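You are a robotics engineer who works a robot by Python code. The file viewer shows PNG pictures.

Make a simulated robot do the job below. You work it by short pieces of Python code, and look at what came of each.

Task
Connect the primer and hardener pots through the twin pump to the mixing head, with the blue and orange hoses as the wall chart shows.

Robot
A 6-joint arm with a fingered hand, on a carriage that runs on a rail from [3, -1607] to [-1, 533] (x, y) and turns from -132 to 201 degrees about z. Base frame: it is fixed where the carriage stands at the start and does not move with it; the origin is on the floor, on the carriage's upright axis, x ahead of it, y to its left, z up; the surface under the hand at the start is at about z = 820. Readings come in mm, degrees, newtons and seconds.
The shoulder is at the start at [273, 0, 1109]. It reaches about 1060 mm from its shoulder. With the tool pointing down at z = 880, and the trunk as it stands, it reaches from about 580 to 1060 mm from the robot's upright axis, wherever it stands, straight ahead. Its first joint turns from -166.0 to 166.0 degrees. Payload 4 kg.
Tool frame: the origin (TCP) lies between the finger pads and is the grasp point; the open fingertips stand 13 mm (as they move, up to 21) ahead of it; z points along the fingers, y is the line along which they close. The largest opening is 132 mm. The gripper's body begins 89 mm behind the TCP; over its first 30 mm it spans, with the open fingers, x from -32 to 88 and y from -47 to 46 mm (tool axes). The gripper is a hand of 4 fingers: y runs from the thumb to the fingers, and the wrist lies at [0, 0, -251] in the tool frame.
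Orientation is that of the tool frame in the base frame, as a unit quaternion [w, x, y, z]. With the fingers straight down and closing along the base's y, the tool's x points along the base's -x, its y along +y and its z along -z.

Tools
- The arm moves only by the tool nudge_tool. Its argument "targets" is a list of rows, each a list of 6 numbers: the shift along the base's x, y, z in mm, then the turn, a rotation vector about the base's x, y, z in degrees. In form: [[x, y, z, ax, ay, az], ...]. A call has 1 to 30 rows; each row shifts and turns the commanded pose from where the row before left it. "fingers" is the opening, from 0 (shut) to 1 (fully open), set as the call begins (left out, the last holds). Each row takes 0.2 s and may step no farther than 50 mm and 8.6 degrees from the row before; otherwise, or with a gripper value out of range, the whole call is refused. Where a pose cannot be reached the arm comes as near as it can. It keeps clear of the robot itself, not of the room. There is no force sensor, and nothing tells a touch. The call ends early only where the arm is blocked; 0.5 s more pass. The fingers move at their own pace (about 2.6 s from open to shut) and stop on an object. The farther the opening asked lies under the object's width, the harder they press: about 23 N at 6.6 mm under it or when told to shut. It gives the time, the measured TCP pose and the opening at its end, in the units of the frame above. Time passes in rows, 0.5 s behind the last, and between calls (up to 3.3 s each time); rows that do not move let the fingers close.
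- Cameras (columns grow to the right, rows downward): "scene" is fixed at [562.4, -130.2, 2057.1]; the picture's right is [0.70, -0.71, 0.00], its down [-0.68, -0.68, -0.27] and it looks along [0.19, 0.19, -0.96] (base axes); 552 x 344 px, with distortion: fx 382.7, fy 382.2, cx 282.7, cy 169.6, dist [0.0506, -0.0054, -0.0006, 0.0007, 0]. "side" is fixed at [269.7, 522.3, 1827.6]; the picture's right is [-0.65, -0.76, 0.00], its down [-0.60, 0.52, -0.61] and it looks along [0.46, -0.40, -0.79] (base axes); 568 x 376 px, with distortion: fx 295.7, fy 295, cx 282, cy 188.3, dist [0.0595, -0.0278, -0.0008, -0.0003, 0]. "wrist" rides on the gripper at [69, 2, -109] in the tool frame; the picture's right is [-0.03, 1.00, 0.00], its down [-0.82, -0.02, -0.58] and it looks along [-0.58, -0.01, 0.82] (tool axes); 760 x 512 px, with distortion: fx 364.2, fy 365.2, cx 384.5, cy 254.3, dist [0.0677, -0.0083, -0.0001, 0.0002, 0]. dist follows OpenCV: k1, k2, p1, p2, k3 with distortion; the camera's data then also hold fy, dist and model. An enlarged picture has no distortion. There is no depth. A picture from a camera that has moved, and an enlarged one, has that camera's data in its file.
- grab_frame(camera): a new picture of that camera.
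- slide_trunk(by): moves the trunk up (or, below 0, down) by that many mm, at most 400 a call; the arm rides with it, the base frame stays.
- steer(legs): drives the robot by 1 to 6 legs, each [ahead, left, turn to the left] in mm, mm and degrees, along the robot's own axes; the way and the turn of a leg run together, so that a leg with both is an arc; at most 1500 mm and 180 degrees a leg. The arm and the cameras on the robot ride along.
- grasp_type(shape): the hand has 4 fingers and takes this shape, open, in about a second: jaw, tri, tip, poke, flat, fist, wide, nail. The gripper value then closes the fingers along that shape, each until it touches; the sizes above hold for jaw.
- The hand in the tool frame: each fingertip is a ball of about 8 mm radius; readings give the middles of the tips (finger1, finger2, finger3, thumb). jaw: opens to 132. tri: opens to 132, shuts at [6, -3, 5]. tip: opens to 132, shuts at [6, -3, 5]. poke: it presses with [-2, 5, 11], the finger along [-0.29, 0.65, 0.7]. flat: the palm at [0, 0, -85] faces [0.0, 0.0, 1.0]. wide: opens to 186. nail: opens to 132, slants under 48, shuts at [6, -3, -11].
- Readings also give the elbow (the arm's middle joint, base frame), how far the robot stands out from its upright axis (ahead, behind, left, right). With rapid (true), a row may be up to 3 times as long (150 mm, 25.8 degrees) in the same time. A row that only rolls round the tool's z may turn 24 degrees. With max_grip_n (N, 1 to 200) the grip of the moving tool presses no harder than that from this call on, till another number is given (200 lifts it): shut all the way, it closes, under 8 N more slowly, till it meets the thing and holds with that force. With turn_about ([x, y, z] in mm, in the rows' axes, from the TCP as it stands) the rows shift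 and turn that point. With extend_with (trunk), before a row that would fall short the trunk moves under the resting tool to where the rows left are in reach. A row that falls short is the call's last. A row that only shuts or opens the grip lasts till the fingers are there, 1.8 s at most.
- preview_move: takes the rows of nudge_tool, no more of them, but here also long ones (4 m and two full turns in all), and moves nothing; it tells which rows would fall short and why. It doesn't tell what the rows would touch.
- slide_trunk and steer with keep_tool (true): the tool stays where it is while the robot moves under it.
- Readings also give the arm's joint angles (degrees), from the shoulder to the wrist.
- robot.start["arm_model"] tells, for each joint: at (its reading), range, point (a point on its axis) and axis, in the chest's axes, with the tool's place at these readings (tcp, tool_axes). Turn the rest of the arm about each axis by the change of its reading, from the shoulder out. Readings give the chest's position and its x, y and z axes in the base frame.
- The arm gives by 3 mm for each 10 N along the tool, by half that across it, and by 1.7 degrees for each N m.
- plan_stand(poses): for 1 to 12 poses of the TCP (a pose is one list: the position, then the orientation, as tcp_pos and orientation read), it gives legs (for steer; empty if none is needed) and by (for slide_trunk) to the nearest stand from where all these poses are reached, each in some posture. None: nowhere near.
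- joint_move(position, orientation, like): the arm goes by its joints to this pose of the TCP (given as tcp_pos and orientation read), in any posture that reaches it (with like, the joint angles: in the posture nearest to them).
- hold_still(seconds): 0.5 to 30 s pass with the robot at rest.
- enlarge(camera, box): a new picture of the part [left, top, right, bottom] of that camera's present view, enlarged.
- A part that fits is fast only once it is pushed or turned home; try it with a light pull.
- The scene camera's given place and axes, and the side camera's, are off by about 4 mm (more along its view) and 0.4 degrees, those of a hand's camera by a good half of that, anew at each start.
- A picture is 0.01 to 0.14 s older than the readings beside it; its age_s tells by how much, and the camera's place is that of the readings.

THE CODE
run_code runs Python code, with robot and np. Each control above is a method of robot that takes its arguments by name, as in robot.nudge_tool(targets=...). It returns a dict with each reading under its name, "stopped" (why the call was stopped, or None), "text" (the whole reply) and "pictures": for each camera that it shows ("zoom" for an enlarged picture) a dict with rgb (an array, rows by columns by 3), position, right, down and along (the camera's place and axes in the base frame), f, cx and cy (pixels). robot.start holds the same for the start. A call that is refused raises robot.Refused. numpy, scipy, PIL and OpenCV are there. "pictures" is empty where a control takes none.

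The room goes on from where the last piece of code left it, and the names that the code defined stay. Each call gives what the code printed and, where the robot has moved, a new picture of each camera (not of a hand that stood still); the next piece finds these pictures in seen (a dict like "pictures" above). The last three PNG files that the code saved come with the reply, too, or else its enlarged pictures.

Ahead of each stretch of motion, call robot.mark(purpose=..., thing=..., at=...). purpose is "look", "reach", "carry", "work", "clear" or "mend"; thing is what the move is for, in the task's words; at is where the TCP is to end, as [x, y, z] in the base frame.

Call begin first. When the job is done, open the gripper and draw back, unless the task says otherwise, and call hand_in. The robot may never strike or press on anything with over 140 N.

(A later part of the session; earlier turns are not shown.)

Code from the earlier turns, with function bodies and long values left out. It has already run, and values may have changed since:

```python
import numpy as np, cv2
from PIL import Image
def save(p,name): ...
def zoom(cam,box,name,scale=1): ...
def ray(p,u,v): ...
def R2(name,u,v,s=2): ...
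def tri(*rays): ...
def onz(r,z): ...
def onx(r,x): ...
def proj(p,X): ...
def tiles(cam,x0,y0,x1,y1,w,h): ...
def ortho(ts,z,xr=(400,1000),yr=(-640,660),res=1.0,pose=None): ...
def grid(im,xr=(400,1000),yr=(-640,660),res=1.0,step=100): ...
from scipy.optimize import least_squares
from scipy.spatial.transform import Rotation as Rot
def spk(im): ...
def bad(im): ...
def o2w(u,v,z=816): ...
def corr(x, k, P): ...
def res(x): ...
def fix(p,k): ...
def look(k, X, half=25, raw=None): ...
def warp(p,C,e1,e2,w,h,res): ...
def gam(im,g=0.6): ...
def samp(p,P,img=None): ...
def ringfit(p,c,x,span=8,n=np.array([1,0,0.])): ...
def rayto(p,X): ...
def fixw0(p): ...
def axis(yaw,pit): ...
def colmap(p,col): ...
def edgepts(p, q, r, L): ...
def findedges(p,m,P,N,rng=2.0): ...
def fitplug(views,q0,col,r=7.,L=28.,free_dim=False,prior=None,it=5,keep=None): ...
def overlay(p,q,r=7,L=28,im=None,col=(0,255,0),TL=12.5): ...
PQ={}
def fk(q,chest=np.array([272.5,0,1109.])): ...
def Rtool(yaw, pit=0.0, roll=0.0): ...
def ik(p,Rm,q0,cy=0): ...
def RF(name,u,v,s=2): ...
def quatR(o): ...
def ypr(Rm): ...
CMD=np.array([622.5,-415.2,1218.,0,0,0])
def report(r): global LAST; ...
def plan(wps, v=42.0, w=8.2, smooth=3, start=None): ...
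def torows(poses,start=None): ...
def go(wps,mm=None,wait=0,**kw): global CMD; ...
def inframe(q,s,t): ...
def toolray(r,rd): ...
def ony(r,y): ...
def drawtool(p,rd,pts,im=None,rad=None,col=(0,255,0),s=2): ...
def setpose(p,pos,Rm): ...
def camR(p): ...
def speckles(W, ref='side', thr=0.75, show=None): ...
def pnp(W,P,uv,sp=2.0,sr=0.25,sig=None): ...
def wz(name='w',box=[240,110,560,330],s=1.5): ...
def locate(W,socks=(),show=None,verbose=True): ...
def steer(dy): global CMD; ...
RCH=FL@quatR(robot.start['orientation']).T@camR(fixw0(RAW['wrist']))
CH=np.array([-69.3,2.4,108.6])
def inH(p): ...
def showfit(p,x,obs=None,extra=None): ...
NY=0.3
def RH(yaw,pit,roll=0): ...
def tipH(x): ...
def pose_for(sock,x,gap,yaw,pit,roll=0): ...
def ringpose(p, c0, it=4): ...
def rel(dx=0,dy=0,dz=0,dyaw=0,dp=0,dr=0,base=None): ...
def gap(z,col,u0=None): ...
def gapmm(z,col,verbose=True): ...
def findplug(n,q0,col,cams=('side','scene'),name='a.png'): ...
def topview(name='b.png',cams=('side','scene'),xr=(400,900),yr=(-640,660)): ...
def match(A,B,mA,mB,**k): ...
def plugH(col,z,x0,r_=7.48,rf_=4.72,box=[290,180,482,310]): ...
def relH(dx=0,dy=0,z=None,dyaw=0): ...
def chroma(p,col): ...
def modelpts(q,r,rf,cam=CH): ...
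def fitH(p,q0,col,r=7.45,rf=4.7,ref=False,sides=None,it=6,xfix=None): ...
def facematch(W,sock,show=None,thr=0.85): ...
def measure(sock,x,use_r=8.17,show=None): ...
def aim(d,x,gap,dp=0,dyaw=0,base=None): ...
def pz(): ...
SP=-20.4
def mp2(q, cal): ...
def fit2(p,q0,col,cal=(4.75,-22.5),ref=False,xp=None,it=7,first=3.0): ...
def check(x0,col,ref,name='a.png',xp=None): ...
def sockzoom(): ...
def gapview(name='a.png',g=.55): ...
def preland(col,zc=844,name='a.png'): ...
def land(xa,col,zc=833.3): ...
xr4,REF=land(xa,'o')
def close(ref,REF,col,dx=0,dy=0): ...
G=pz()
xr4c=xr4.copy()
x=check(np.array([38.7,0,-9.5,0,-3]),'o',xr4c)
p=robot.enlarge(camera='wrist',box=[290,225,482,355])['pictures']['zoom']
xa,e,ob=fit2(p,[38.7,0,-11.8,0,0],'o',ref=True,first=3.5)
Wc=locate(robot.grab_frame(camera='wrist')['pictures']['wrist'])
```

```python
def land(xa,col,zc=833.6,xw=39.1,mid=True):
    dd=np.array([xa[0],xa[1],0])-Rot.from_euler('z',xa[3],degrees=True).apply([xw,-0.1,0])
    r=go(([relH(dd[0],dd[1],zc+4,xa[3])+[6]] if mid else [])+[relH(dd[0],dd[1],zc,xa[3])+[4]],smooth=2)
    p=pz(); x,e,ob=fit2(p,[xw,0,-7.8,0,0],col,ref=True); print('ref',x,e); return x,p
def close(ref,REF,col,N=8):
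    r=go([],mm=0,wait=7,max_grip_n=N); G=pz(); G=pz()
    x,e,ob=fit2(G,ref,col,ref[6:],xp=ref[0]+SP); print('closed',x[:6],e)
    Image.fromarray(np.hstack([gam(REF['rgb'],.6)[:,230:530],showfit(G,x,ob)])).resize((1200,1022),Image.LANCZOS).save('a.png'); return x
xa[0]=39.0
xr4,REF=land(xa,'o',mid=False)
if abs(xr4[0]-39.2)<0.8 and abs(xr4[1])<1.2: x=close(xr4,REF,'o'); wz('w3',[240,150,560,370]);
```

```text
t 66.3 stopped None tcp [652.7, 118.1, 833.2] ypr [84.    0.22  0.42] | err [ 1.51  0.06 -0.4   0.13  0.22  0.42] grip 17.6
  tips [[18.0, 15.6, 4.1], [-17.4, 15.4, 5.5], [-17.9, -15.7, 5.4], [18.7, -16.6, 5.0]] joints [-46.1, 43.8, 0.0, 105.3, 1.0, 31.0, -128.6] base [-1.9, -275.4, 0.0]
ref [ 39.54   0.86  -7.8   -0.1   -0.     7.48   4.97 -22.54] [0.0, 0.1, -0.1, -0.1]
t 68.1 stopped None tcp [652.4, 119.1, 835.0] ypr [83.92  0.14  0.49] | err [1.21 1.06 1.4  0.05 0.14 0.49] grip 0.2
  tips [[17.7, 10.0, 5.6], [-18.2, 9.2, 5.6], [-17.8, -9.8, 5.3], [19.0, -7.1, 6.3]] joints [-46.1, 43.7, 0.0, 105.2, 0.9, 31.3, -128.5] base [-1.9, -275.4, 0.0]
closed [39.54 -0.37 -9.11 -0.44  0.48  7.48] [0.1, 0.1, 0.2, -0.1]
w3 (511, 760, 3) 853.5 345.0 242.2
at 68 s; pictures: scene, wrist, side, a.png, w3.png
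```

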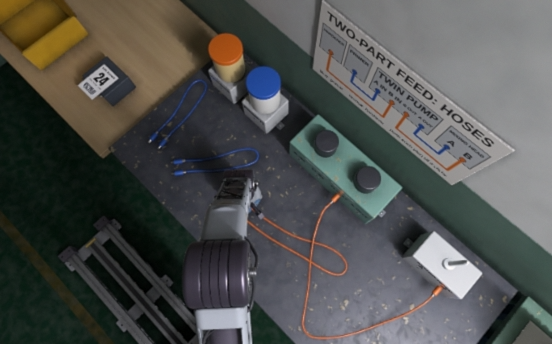

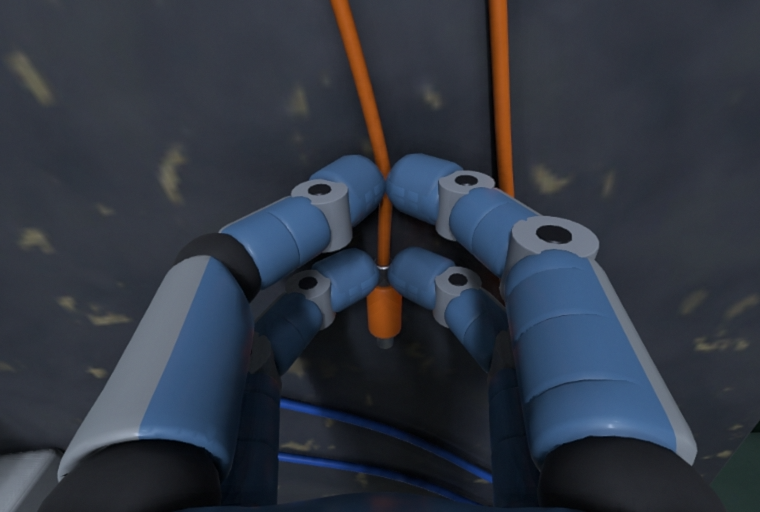

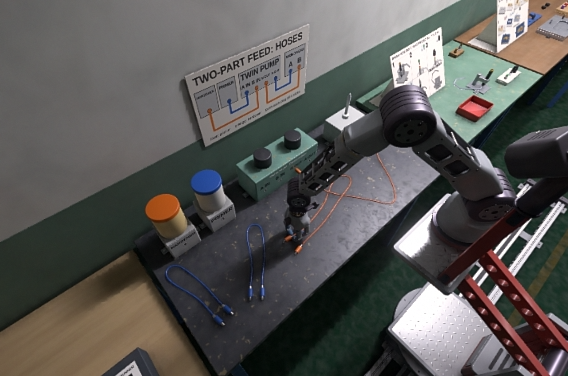

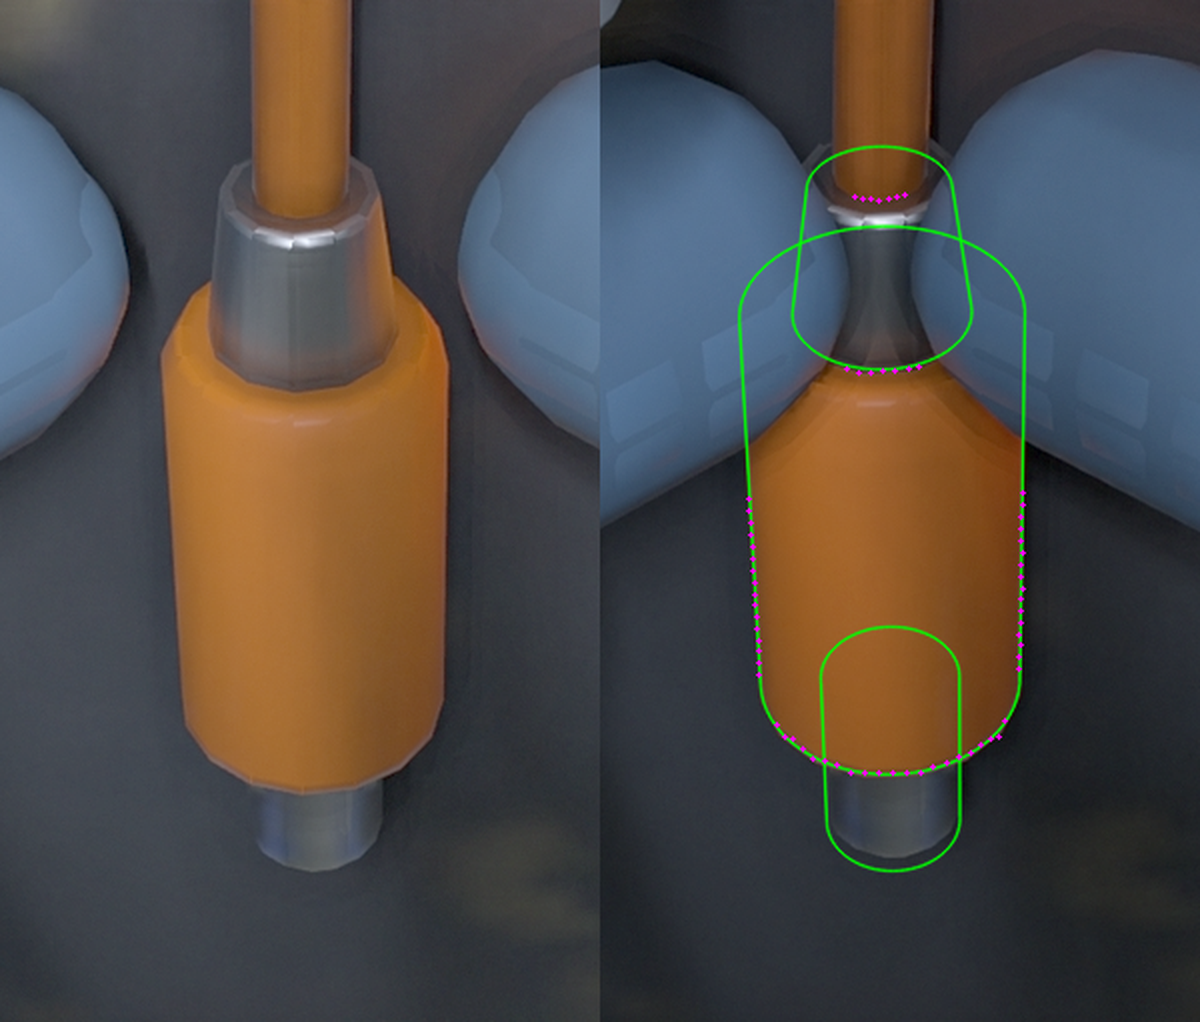

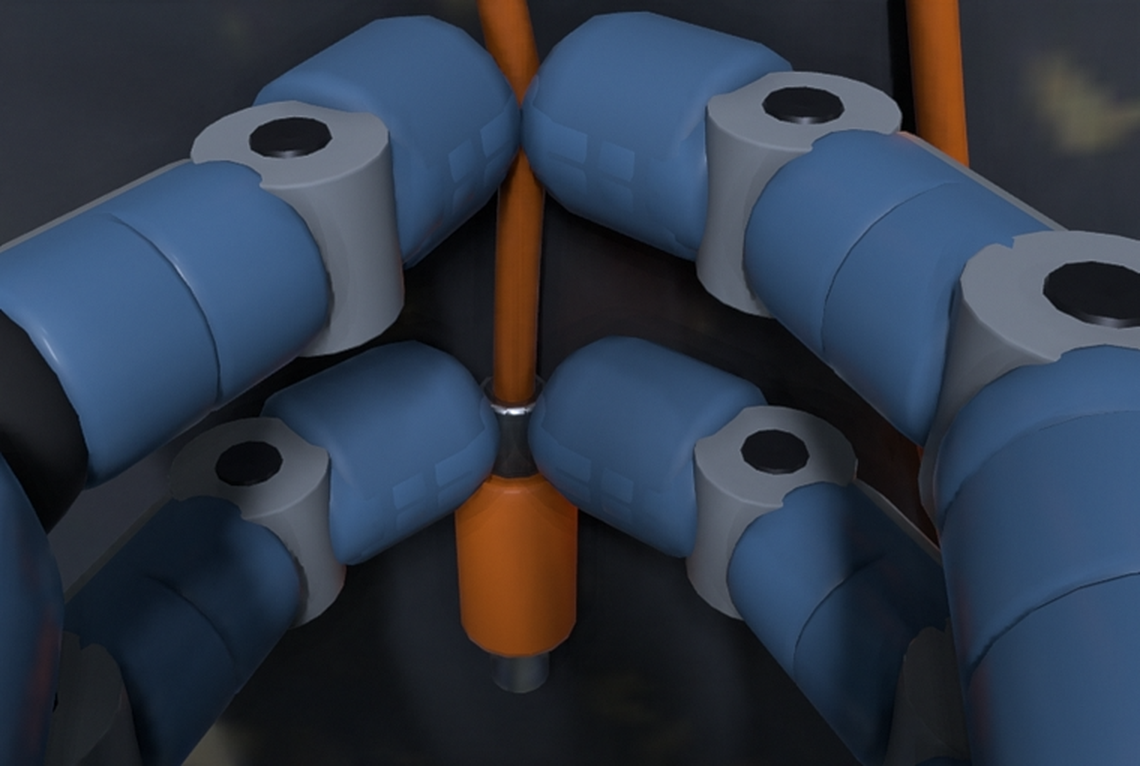

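```python
Wc=locate(seen['wrist']); tz=(Wc['position']-camR(Wc)@RCH.T@CH)[2]; print('tcp z',tz)
robot.mark(purpose='carry',thing='orange hose plug to pump B IN',at=[815.,15.,878.])
r=go([relH(0,0,846)+[7],[664,108,858,72,0,0,12]],smooth=2)
x=check(np.array([39.3,0,-10,0,-2]),'o',xr4); wz('w3',[240,150,560,370]);
```

```text
n [6, 5, 0] dx [-1.31 -3.13 -1.81  0.17  0.11  0.05] sd [0.36 0.36 0.24 0.14 0.09 0.07] res 0.45 cam [643.29  48.77 942.79] in tool [  70.65    2.54 -107.94]
tcp z 834.7463751152773
t 69.5 stopped None tcp [663.5, 107.6, 857.4] ypr [72.18  0.18  0.44] | err [-0.5  -0.4  -0.6   0.18  0.18  0.44] grip 0.2
  tips [[17.7, 10.0, 5.6], [-18.2, 9.2, 5.6], [-17.9, -10.9, 6.1], [19.0, -7.1, 6.3]] joints [-44.4, 41.4, 0.0, 105.2, 1.0, 33.4, -118.6] base [-2.0, -275.4, 0.0]
plug in hand [ 39.53  -0.56 -10.49  -0.5   -1.93   7.48] [-0.1, 0.1, -0.3, 0.2] tip [ 64.91  -0.78 -11.35] pinch z -9.81
w3 (511, 760, 3) 853.5 345.0 242.2
at 69 s; pictures: scene, wrist, side, a.png, w3.png
```

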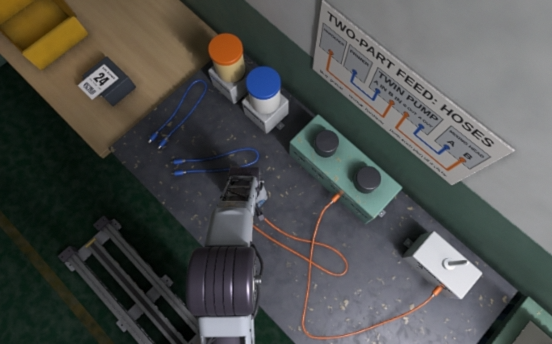

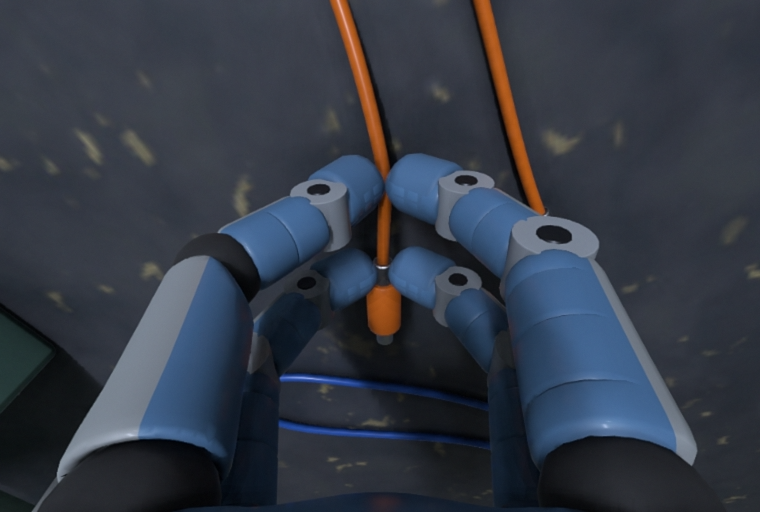

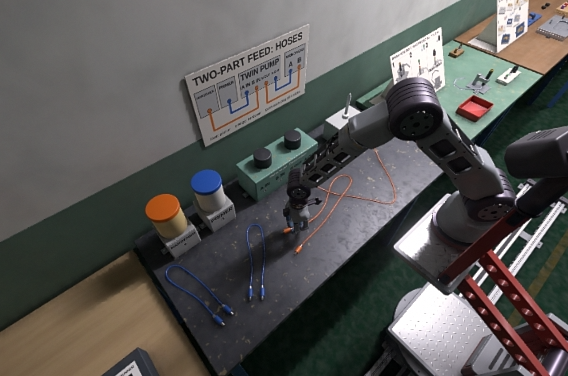

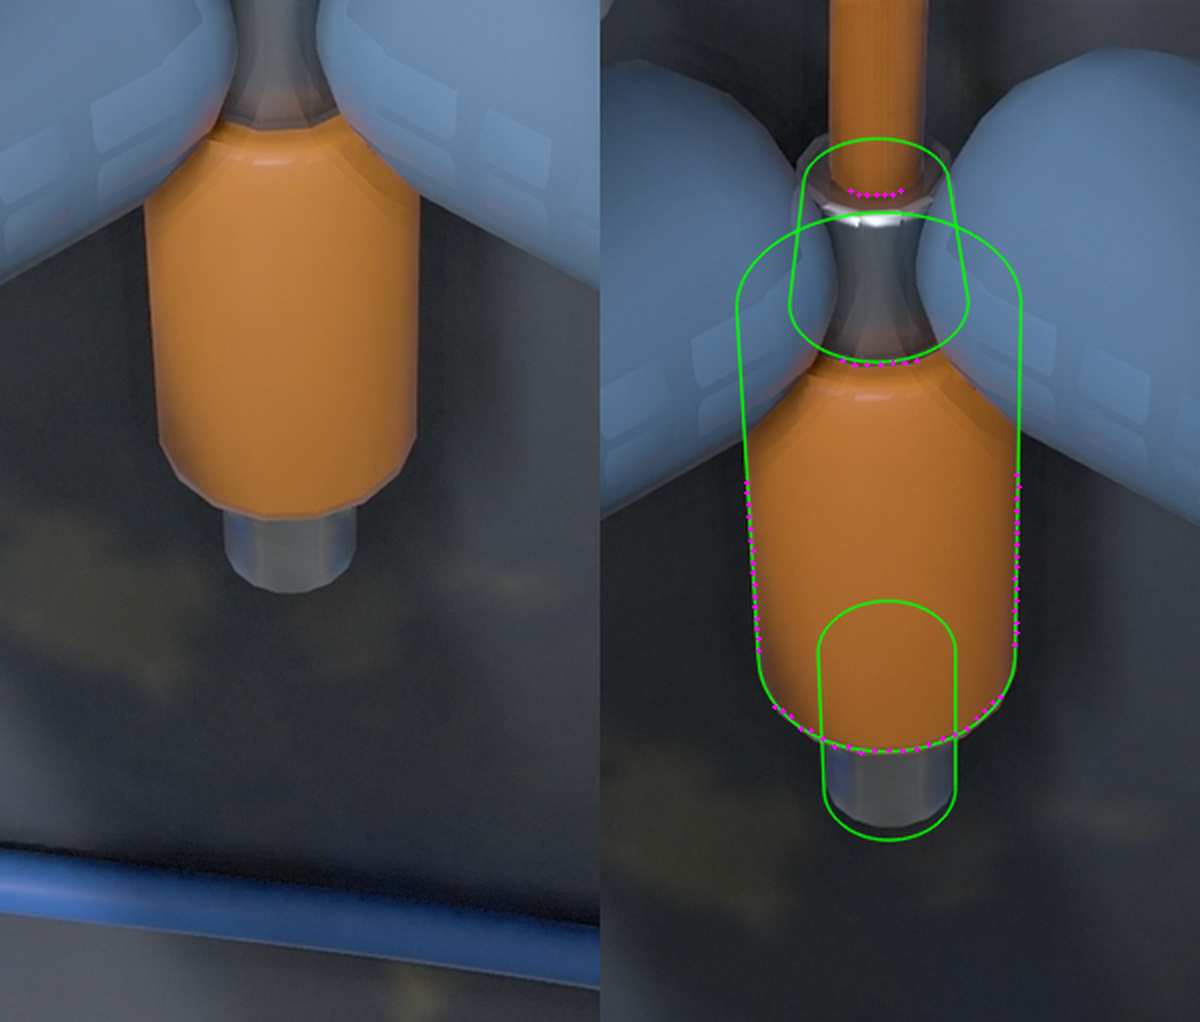

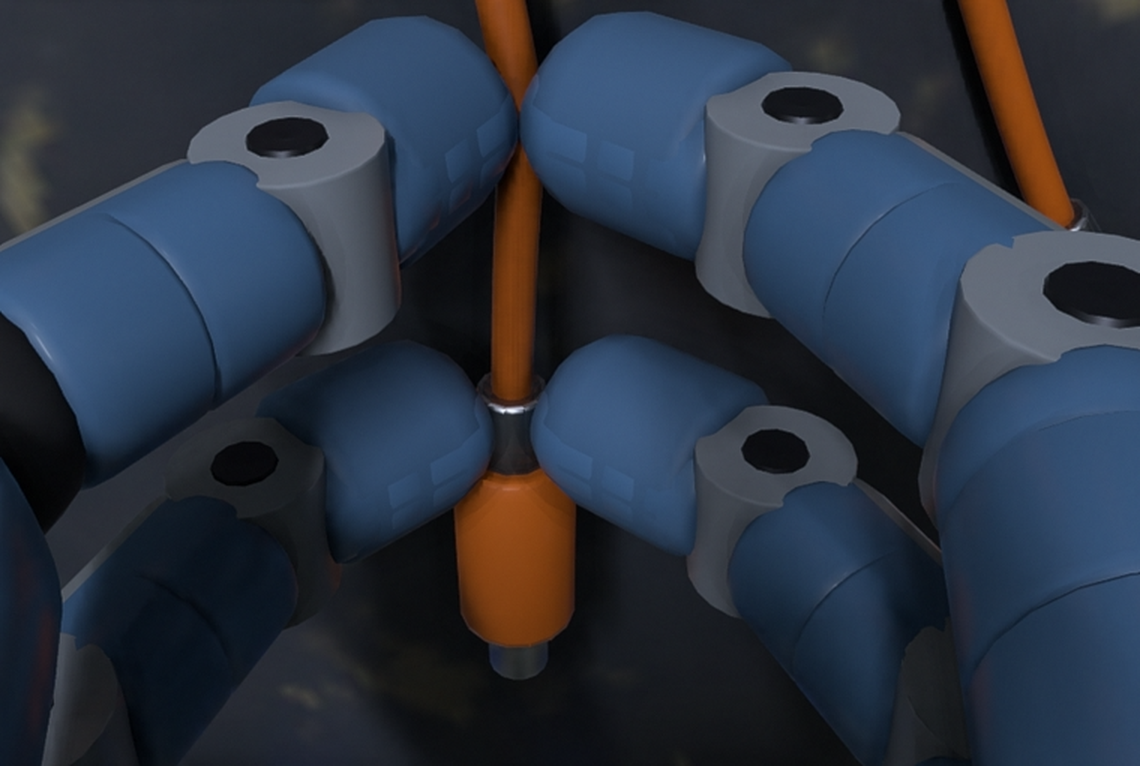

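```python
xr4[0]=38.85
x=check(x,'o',xr4)
OFF=np.array([0.9,-2.0,1.1])
def approach(sock,x,pre,gap=9):
    b=pose_for(sock,x,gap,NY-x[3],-x[4]+0.5); b[:3]=np.array(b[:3])+OFF; a=rel(-25,0,0,base=b); print(np.array(b))
    return go(pre+[a+[26],b+[13]])
r=approach('BIN',x,[[715,55,878,32,1,0,28]])
x=check(x,'o',xr4); d,zc=measure('BIN',x,use_r=8.14)
```

```text
plug in hand [38.83 -0.54 -9.81 -0.46 -2.42  7.44] [-0.0, 0.0, -0.1, 0.1] tip [ 64.21  -0.74 -10.88] pinch z -8.95
[793.12  14.32 877.17   0.76   2.92   0.  ]
t 72.3 stopped None tcp [791.9, 14.0, 876.4] ypr [1.14 2.87 0.43] | err [-1.22 -0.32 -0.77  0.38 -0.05  0.43] grip 0.2
  tips [[17.7, 10.0, 5.6], [-18.2, 9.2, 5.6], [-17.9, -10.9, 6.1], [19.0, -7.1, 6.3]] joints [-29.8, 42.7, 0.0, 98.3, -1.6, 36.4, -59.9] base [-2.0, -275.4, 0.0]
plug in hand [38.77 -0.54 -9.27 -0.6  -5.04  7.41] [0.0, -0.1, 2.0, -0.7] tip [ 64.07  -0.8  -11.5 ] pinch z -7.48
n [8, 8, 0, 11, 1] dx [-1.98  1.82 -0.77  0.1   0.07  0.14] sd [0.5  0.29 0.33 0.07 0.17 0.07] res 0.25 ring r 8.147 63 [0.   0.13 0.11]
map  tcp [791.07  16.61 875.2 ] cmd-tcp [ 2.06 -2.29  1.96] tip-socket [-10.27   0.61  -1.67] plug yaw 0.3 pitch -2.2
ring tcp [791.19  16.61 875.11] cmd-tcp [ 1.93 -2.29  2.06] tip-socket [-10.15   0.61  -1.77] plug yaw 0.3 pitch -2.2
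at 72 s; pictures: scene, wrist, side, a.png
```

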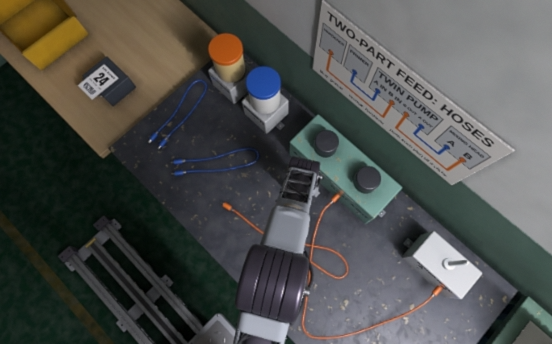

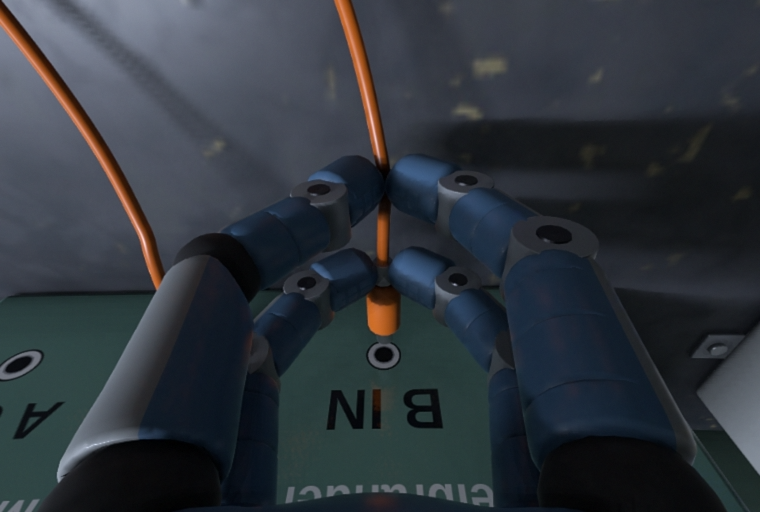

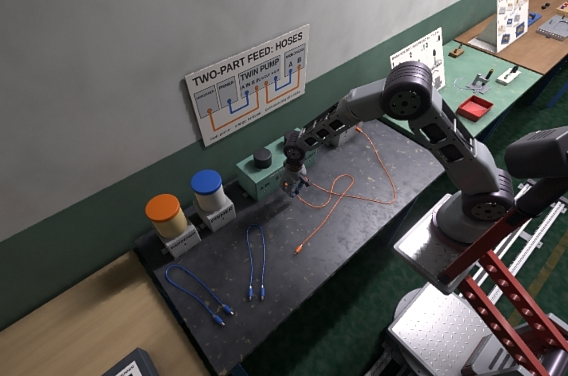

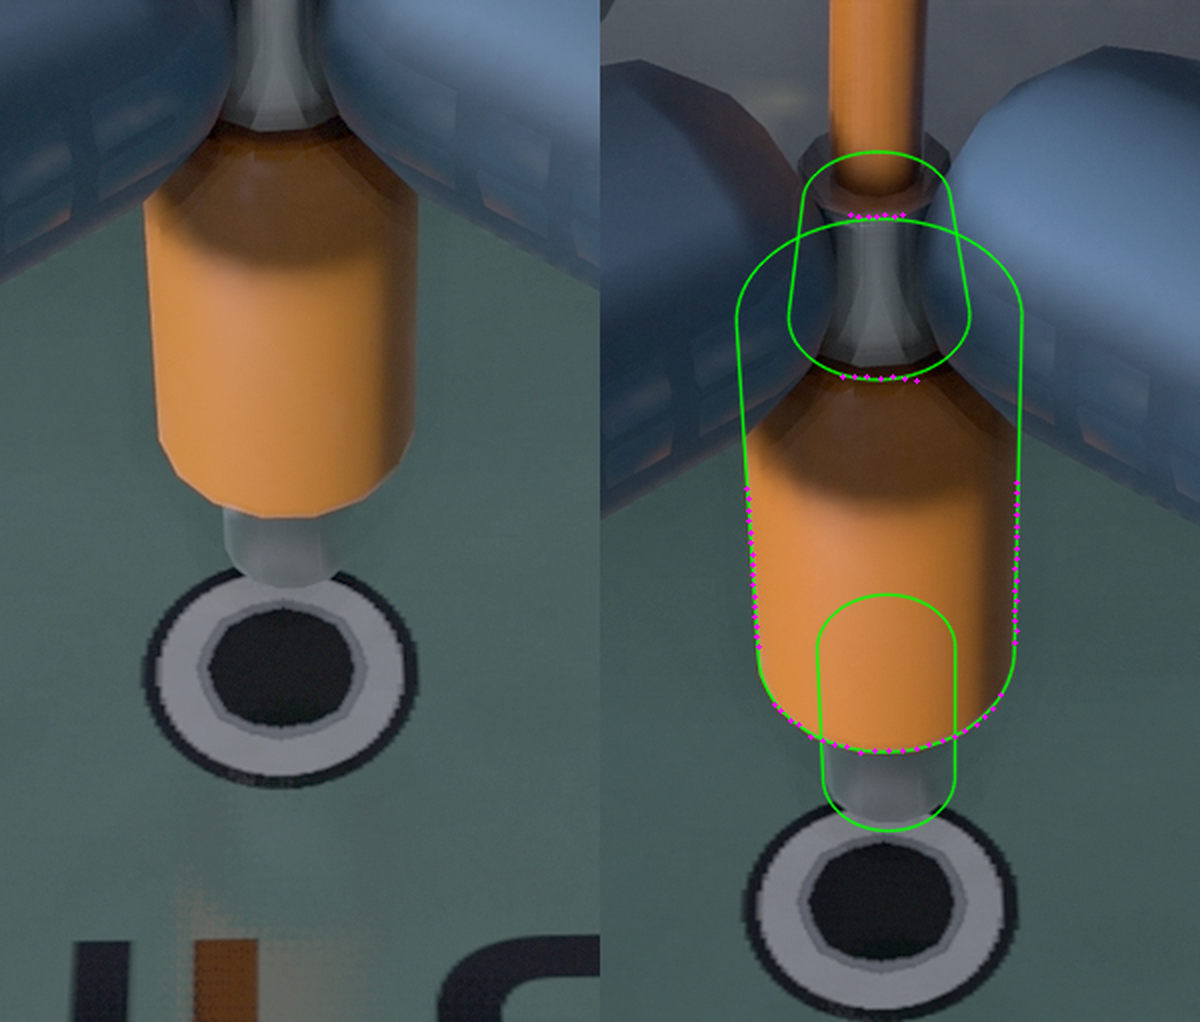

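```python
def fit3(p,q0,col,pin,it=6,first=3.0):
    # pinch point fixed lengthwise and in height: the front rim gives the pitch
    p=inH(p); m=chroma(p,col); full=lambda y:np.r_[np.array([pin[0],y[0],pin[1]])-SP*axis(y[1],y[2]),y[1],y[2],y[3]]
    y=np.array([q0[1]+SP*axis(q0[3],q0[4])[1],q0[3],q0[4],7.45]); cal=(4.8,-22.5)
    for i in range(it):
        P,N,Tn,tag=mp2(full(y),cal); uv,st=findedges(p,m,P,N,[first,2,1.5,1,0.8,0.6][i]); ok=(st>0.1*np.median(st))&(tag<2)
        def rs(y):
            P,N,Tn,t=mp2(full(y),cal); a=proj(p,P); tt=proj(p,P+0.1*Tn)-a
            nn=np.stack([-tt[:,1],tt[:,0]],1); nn/=np.linalg.norm(nn,axis=1)[:,None]
            return (((uv-a)*nn).sum(1))[ok]
        S=least_squares(rs,y,loss='soft_l1'); y=S.x
    return full(y),round(float(np.median(np.abs(S.fun))),2),(uv[ok],tag[ok])
def check3(x0,col,pin,name='a.png'):
    p=pz(); x,e,ob=fit3(p,x0,col,pin); print('plug in hand',x[:6],e,'tip',tipH(x))
    z=robot.enlarge(camera='wrist',box=[290,270,482,400])['pictures']['zoom']
    Image.fromarray(np.hstack([gam(z['rgb'],.6)[:,230:530],showfit(p,x,ob)])).resize((1200,1022),Image.LANCZOS).save(name); return x
PIN=(18.45,-8.95)
x=check3(x,'o',PIN); d,zc=measure('BIN',x,use_r=8.14)
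robot.mark(purpose='work',thing='orange hose plug into pump B IN',at=[815.,15.,878.])
r=go([aim(d,x,4)+[5],aim(d,x,-4)+[4]],smooth=2)
x=check3(x,'o',PIN); d,zc=measure('BIN',x,use_r=8.14)
```

```text
plug in hand [38.83 -0.57 -9.75 -0.41 -2.24  7.43] 0.19 tip [ 64.21  -0.75 -10.74]
n [7, 7, 0, 11, 1] dx [-2.07  1.85 -0.84  0.11  0.04  0.12] sd [0.49 0.28 0.35 0.07 0.17 0.07] res 0.27 ring r 8.147 63 [0.   0.15 0.09]
map  tcp [791.03  16.65 875.17] cmd-tcp [ 2.09 -2.33  1.99] tip-socket [-10.2    0.66  -0.89] plug yaw 0.4 pitch 0.6
ring tcp [791.16  16.65 875.08] cmd-tcp [ 1.97 -2.33  2.09] tip-socket [-10.07   0.66  -0.98] plug yaw 0.4 pitch 0.6
t 73.8 stopped None tcp [806.9, 14.1, 877.5] ypr [1.14 2.75 0.43] | err [-0.42  0.37 -0.55  0.38 -0.17  0.43] grip 0.2
  tips [[18.2, 9.2, 7.1], [-18.2, 9.2, 5.6], [-18.0, -10.7, 5.4], [19.0, -7.1, 6.3]] joints [-29.1, 43.7, 0.0, 95.8, -1.4, 37.9, -60.8] base [-1.9, -275.4, 0.0]
plug in hand [38.83 -0.34 -9.89  0.12 -2.65  7.46] 0.18 tip [ 64.2   -0.29 -11.06]
n [7, 7, 0, 19, 1] dx [-2.49  1.74 -1.84 -0.07  0.05  0.06] sd [0.42 0.22 0.28 0.05 0.16 0.07] res 0.29 ring r 8.141 48 [0.   0.11 0.28]
map  tcp [804.71  15.72 876.38] cmd-tcp [ 2.62 -1.99  1.68] tip-socket [ 3.47  0.04 -0.19] plug yaw 0.8 pitch 0.2
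ring tcp [804.73  15.72 876.36] cmd-tcp [ 2.59 -1.99  1.69] tip-socket [ 3.49  0.04 -0.21] plug yaw 0.8 pitch 0.2
at 74 s; pictures: scene, wrist, side, a.png
```

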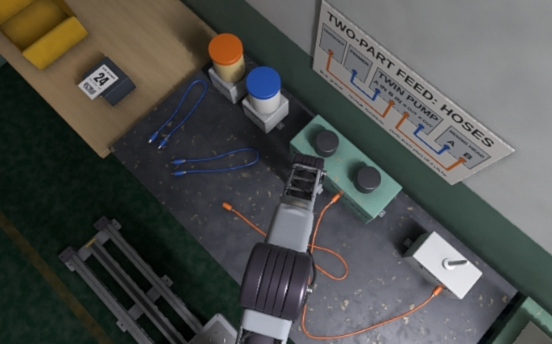

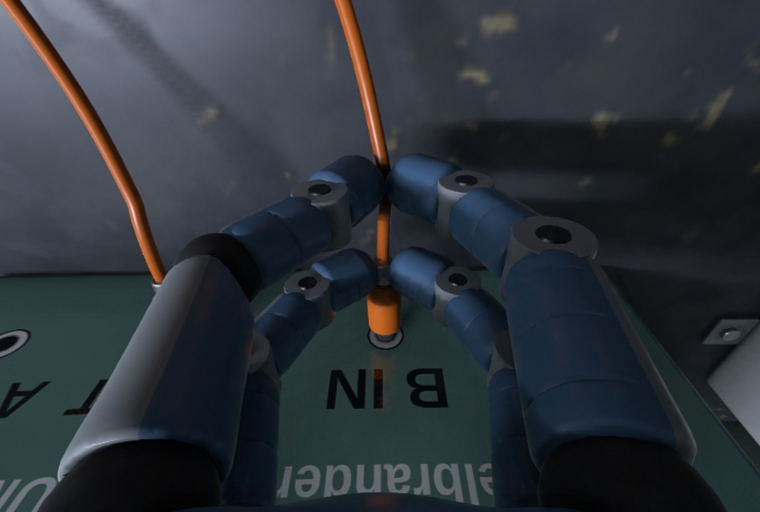

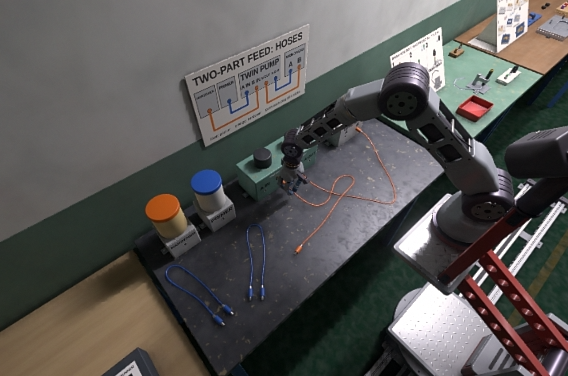

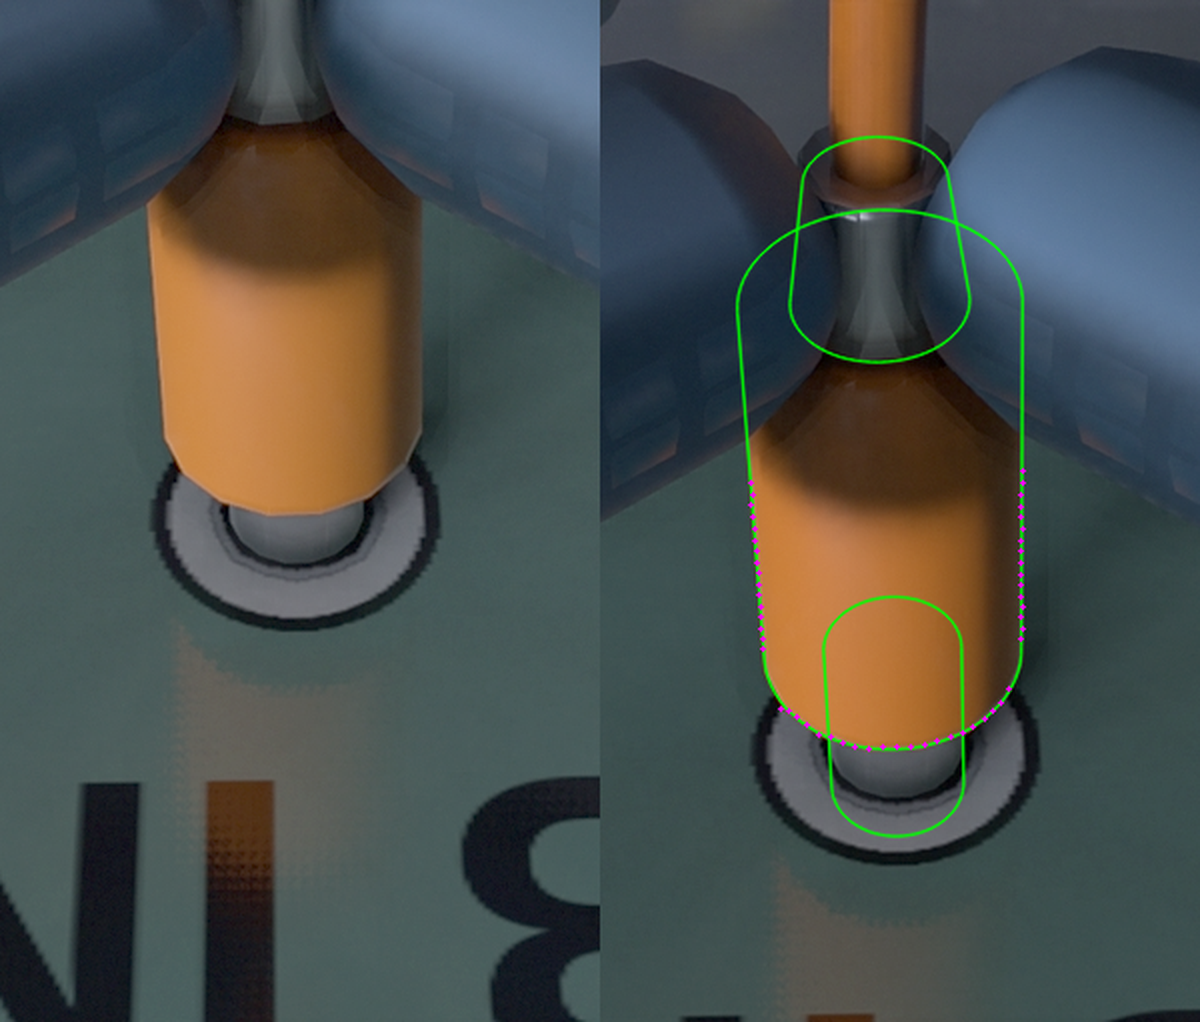

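```python
r=go([rel(3,0.4,0.2)+[3],rel(13,0.5,0.4)+[4]],smooth=2)
z=gapview()
x=check3(x,'o',(17.8,-9.2),name='b.png'); d,zc=measure('BIN',x,use_r=None)
```

```text
t 75.2 stopped None tcp [815.7, 14.9, 878.5] ypr [1.02 2.41 0.32] | err [-4.62  0.6   0.05  0.27 -0.51  0.32] grip 0.2
  tips [[18.1, 9.4, 5.6], [-18.2, 9.2, 5.6], [-18.0, -10.7, 5.4], [19.0, -7.1, 6.3]] joints [-28.6, 44.7, 0.0, 93.6, -1.3, 39.5, -61.3] base [-2.0, -275.4, 0.0]
plug in hand [ 38.18  -0.47 -10.01  -0.79  -2.28   7.48] 0.2 tip [ 63.56  -0.82 -11.03]
n [8, 8, 0, 24, 1] dx [-1.27  2.01 -1.58 -0.05 -0.04 -0.01] sd [0.37 0.19 0.22 0.04 0.14 0.07] res 0.27 ring r 8.151 39 [0.   0.13 0.03]
map  tcp [813.93  16.44 876.71] cmd-tcp [ 6.39 -2.14  1.75] tip-socket [12.01  0.08  0.02] plug yaw -0.1 pitch 0.3
at 75 s; pictures: scene, wrist, side, a.png, b.png
```

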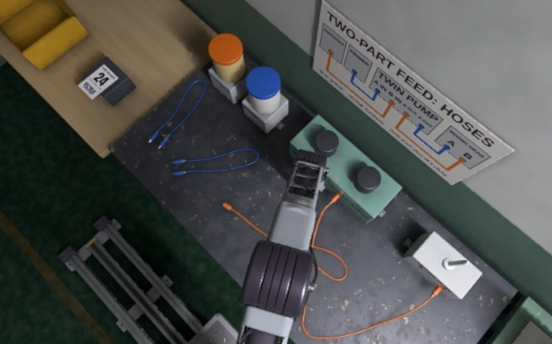

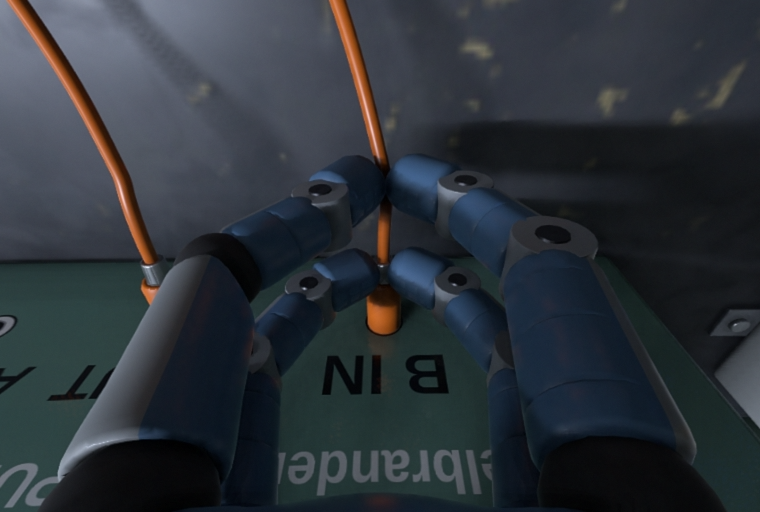

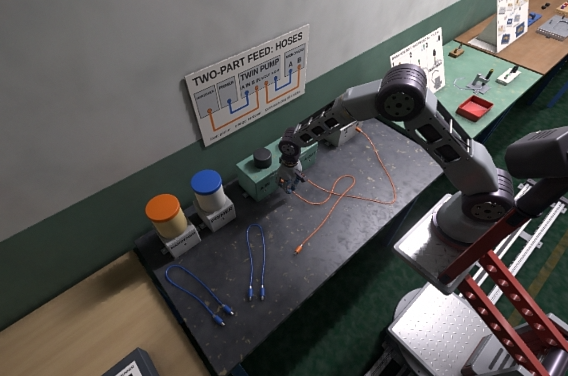

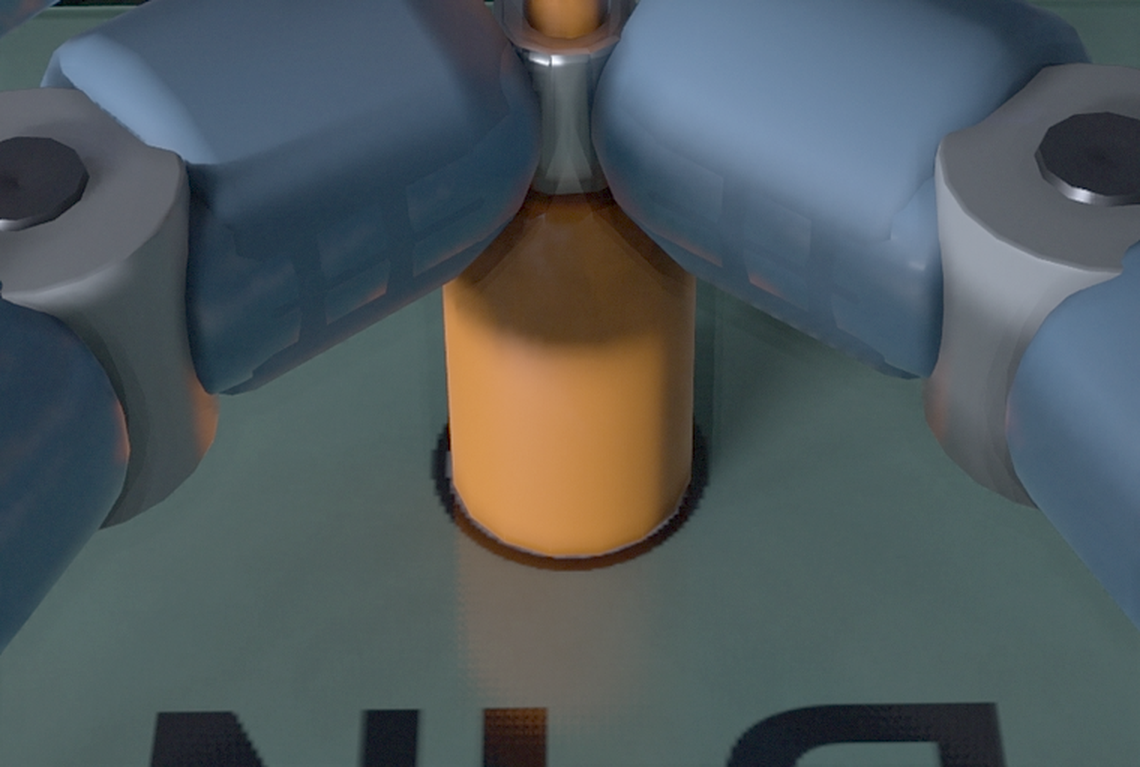

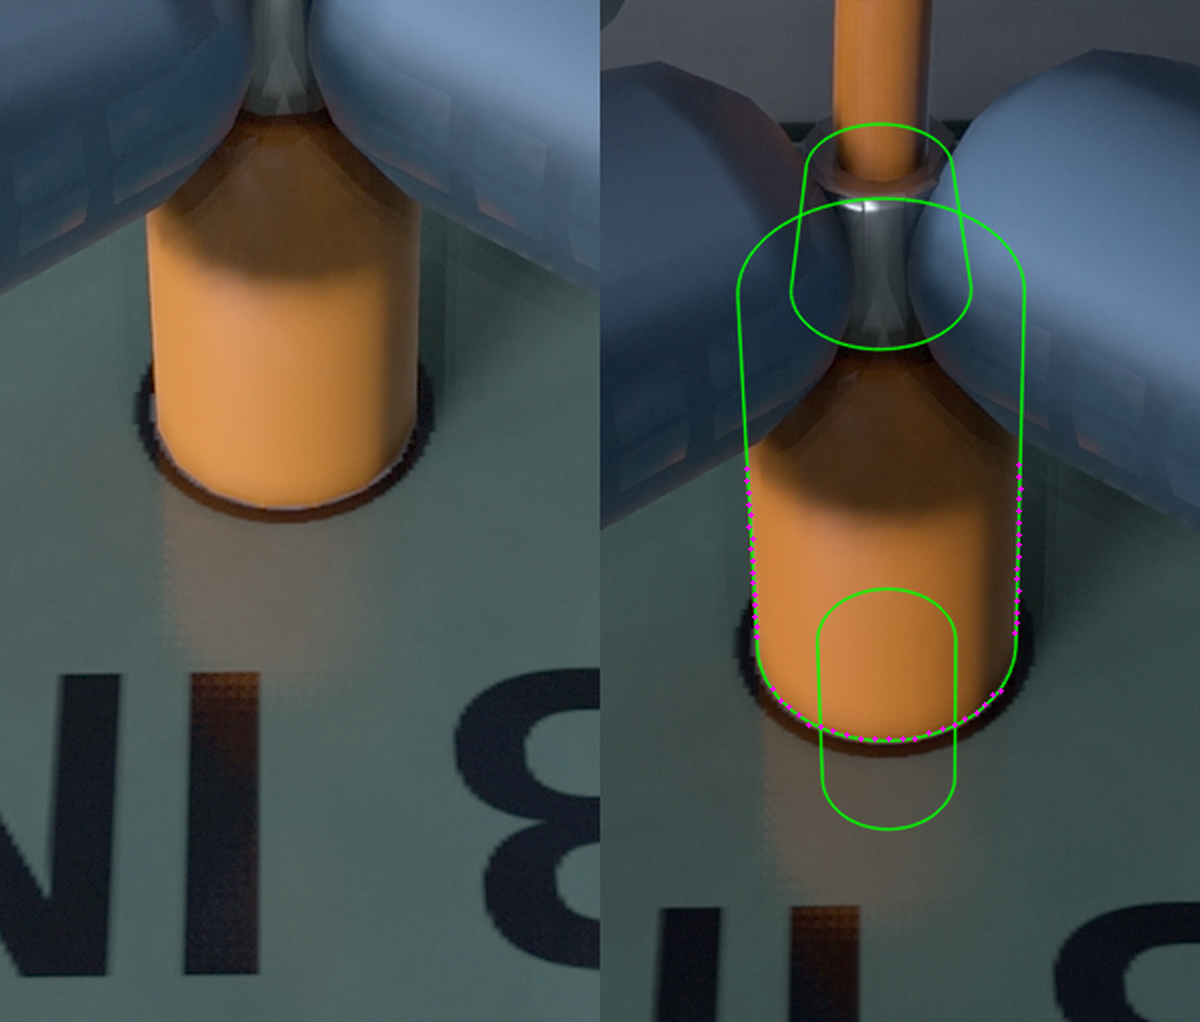

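```python
r=go([rel(-6.3,0,-0.6)+[3.5]],smooth=1)
z=gapview()
findplug('B2b',PQ['B2b'][:5],'b',name='c.png'); findplug('B2a',PQ['B2a'][:5],'b',name='c.png'); findplug('P1b',PQ['P1b'][:5],'o',name='c.png'); topview()
```

```text
t 76.0 stopped None tcp [814.1, 14.2, 878.6] ypr [1.14 2.75 0.32] | err [ 0.08 -0.07  0.75  0.38 -0.17  0.32] grip 0.2
  tips [[18.1, 9.4, 5.6], [-18.2, 9.2, 5.6], [-18.0, -10.7, 5.4], [19.0, -7.1, 6.3]] joints [-28.8, 44.4, 0.0, 94.2, -1.5, 38.7, -61.1] base [-1.9, -275.4, 0.0]
B2b [563.5  355.27 825.36 142.39  -0.4 ] 0.09
B2a [587.84 386.8  825.36 142.41   0.27] 0.11
P1b [598.07 158.91 825.61 103.14   4.27] 0.08
at 76 s; pictures: scene, wrist, side, a.png, c.png, b.png
```

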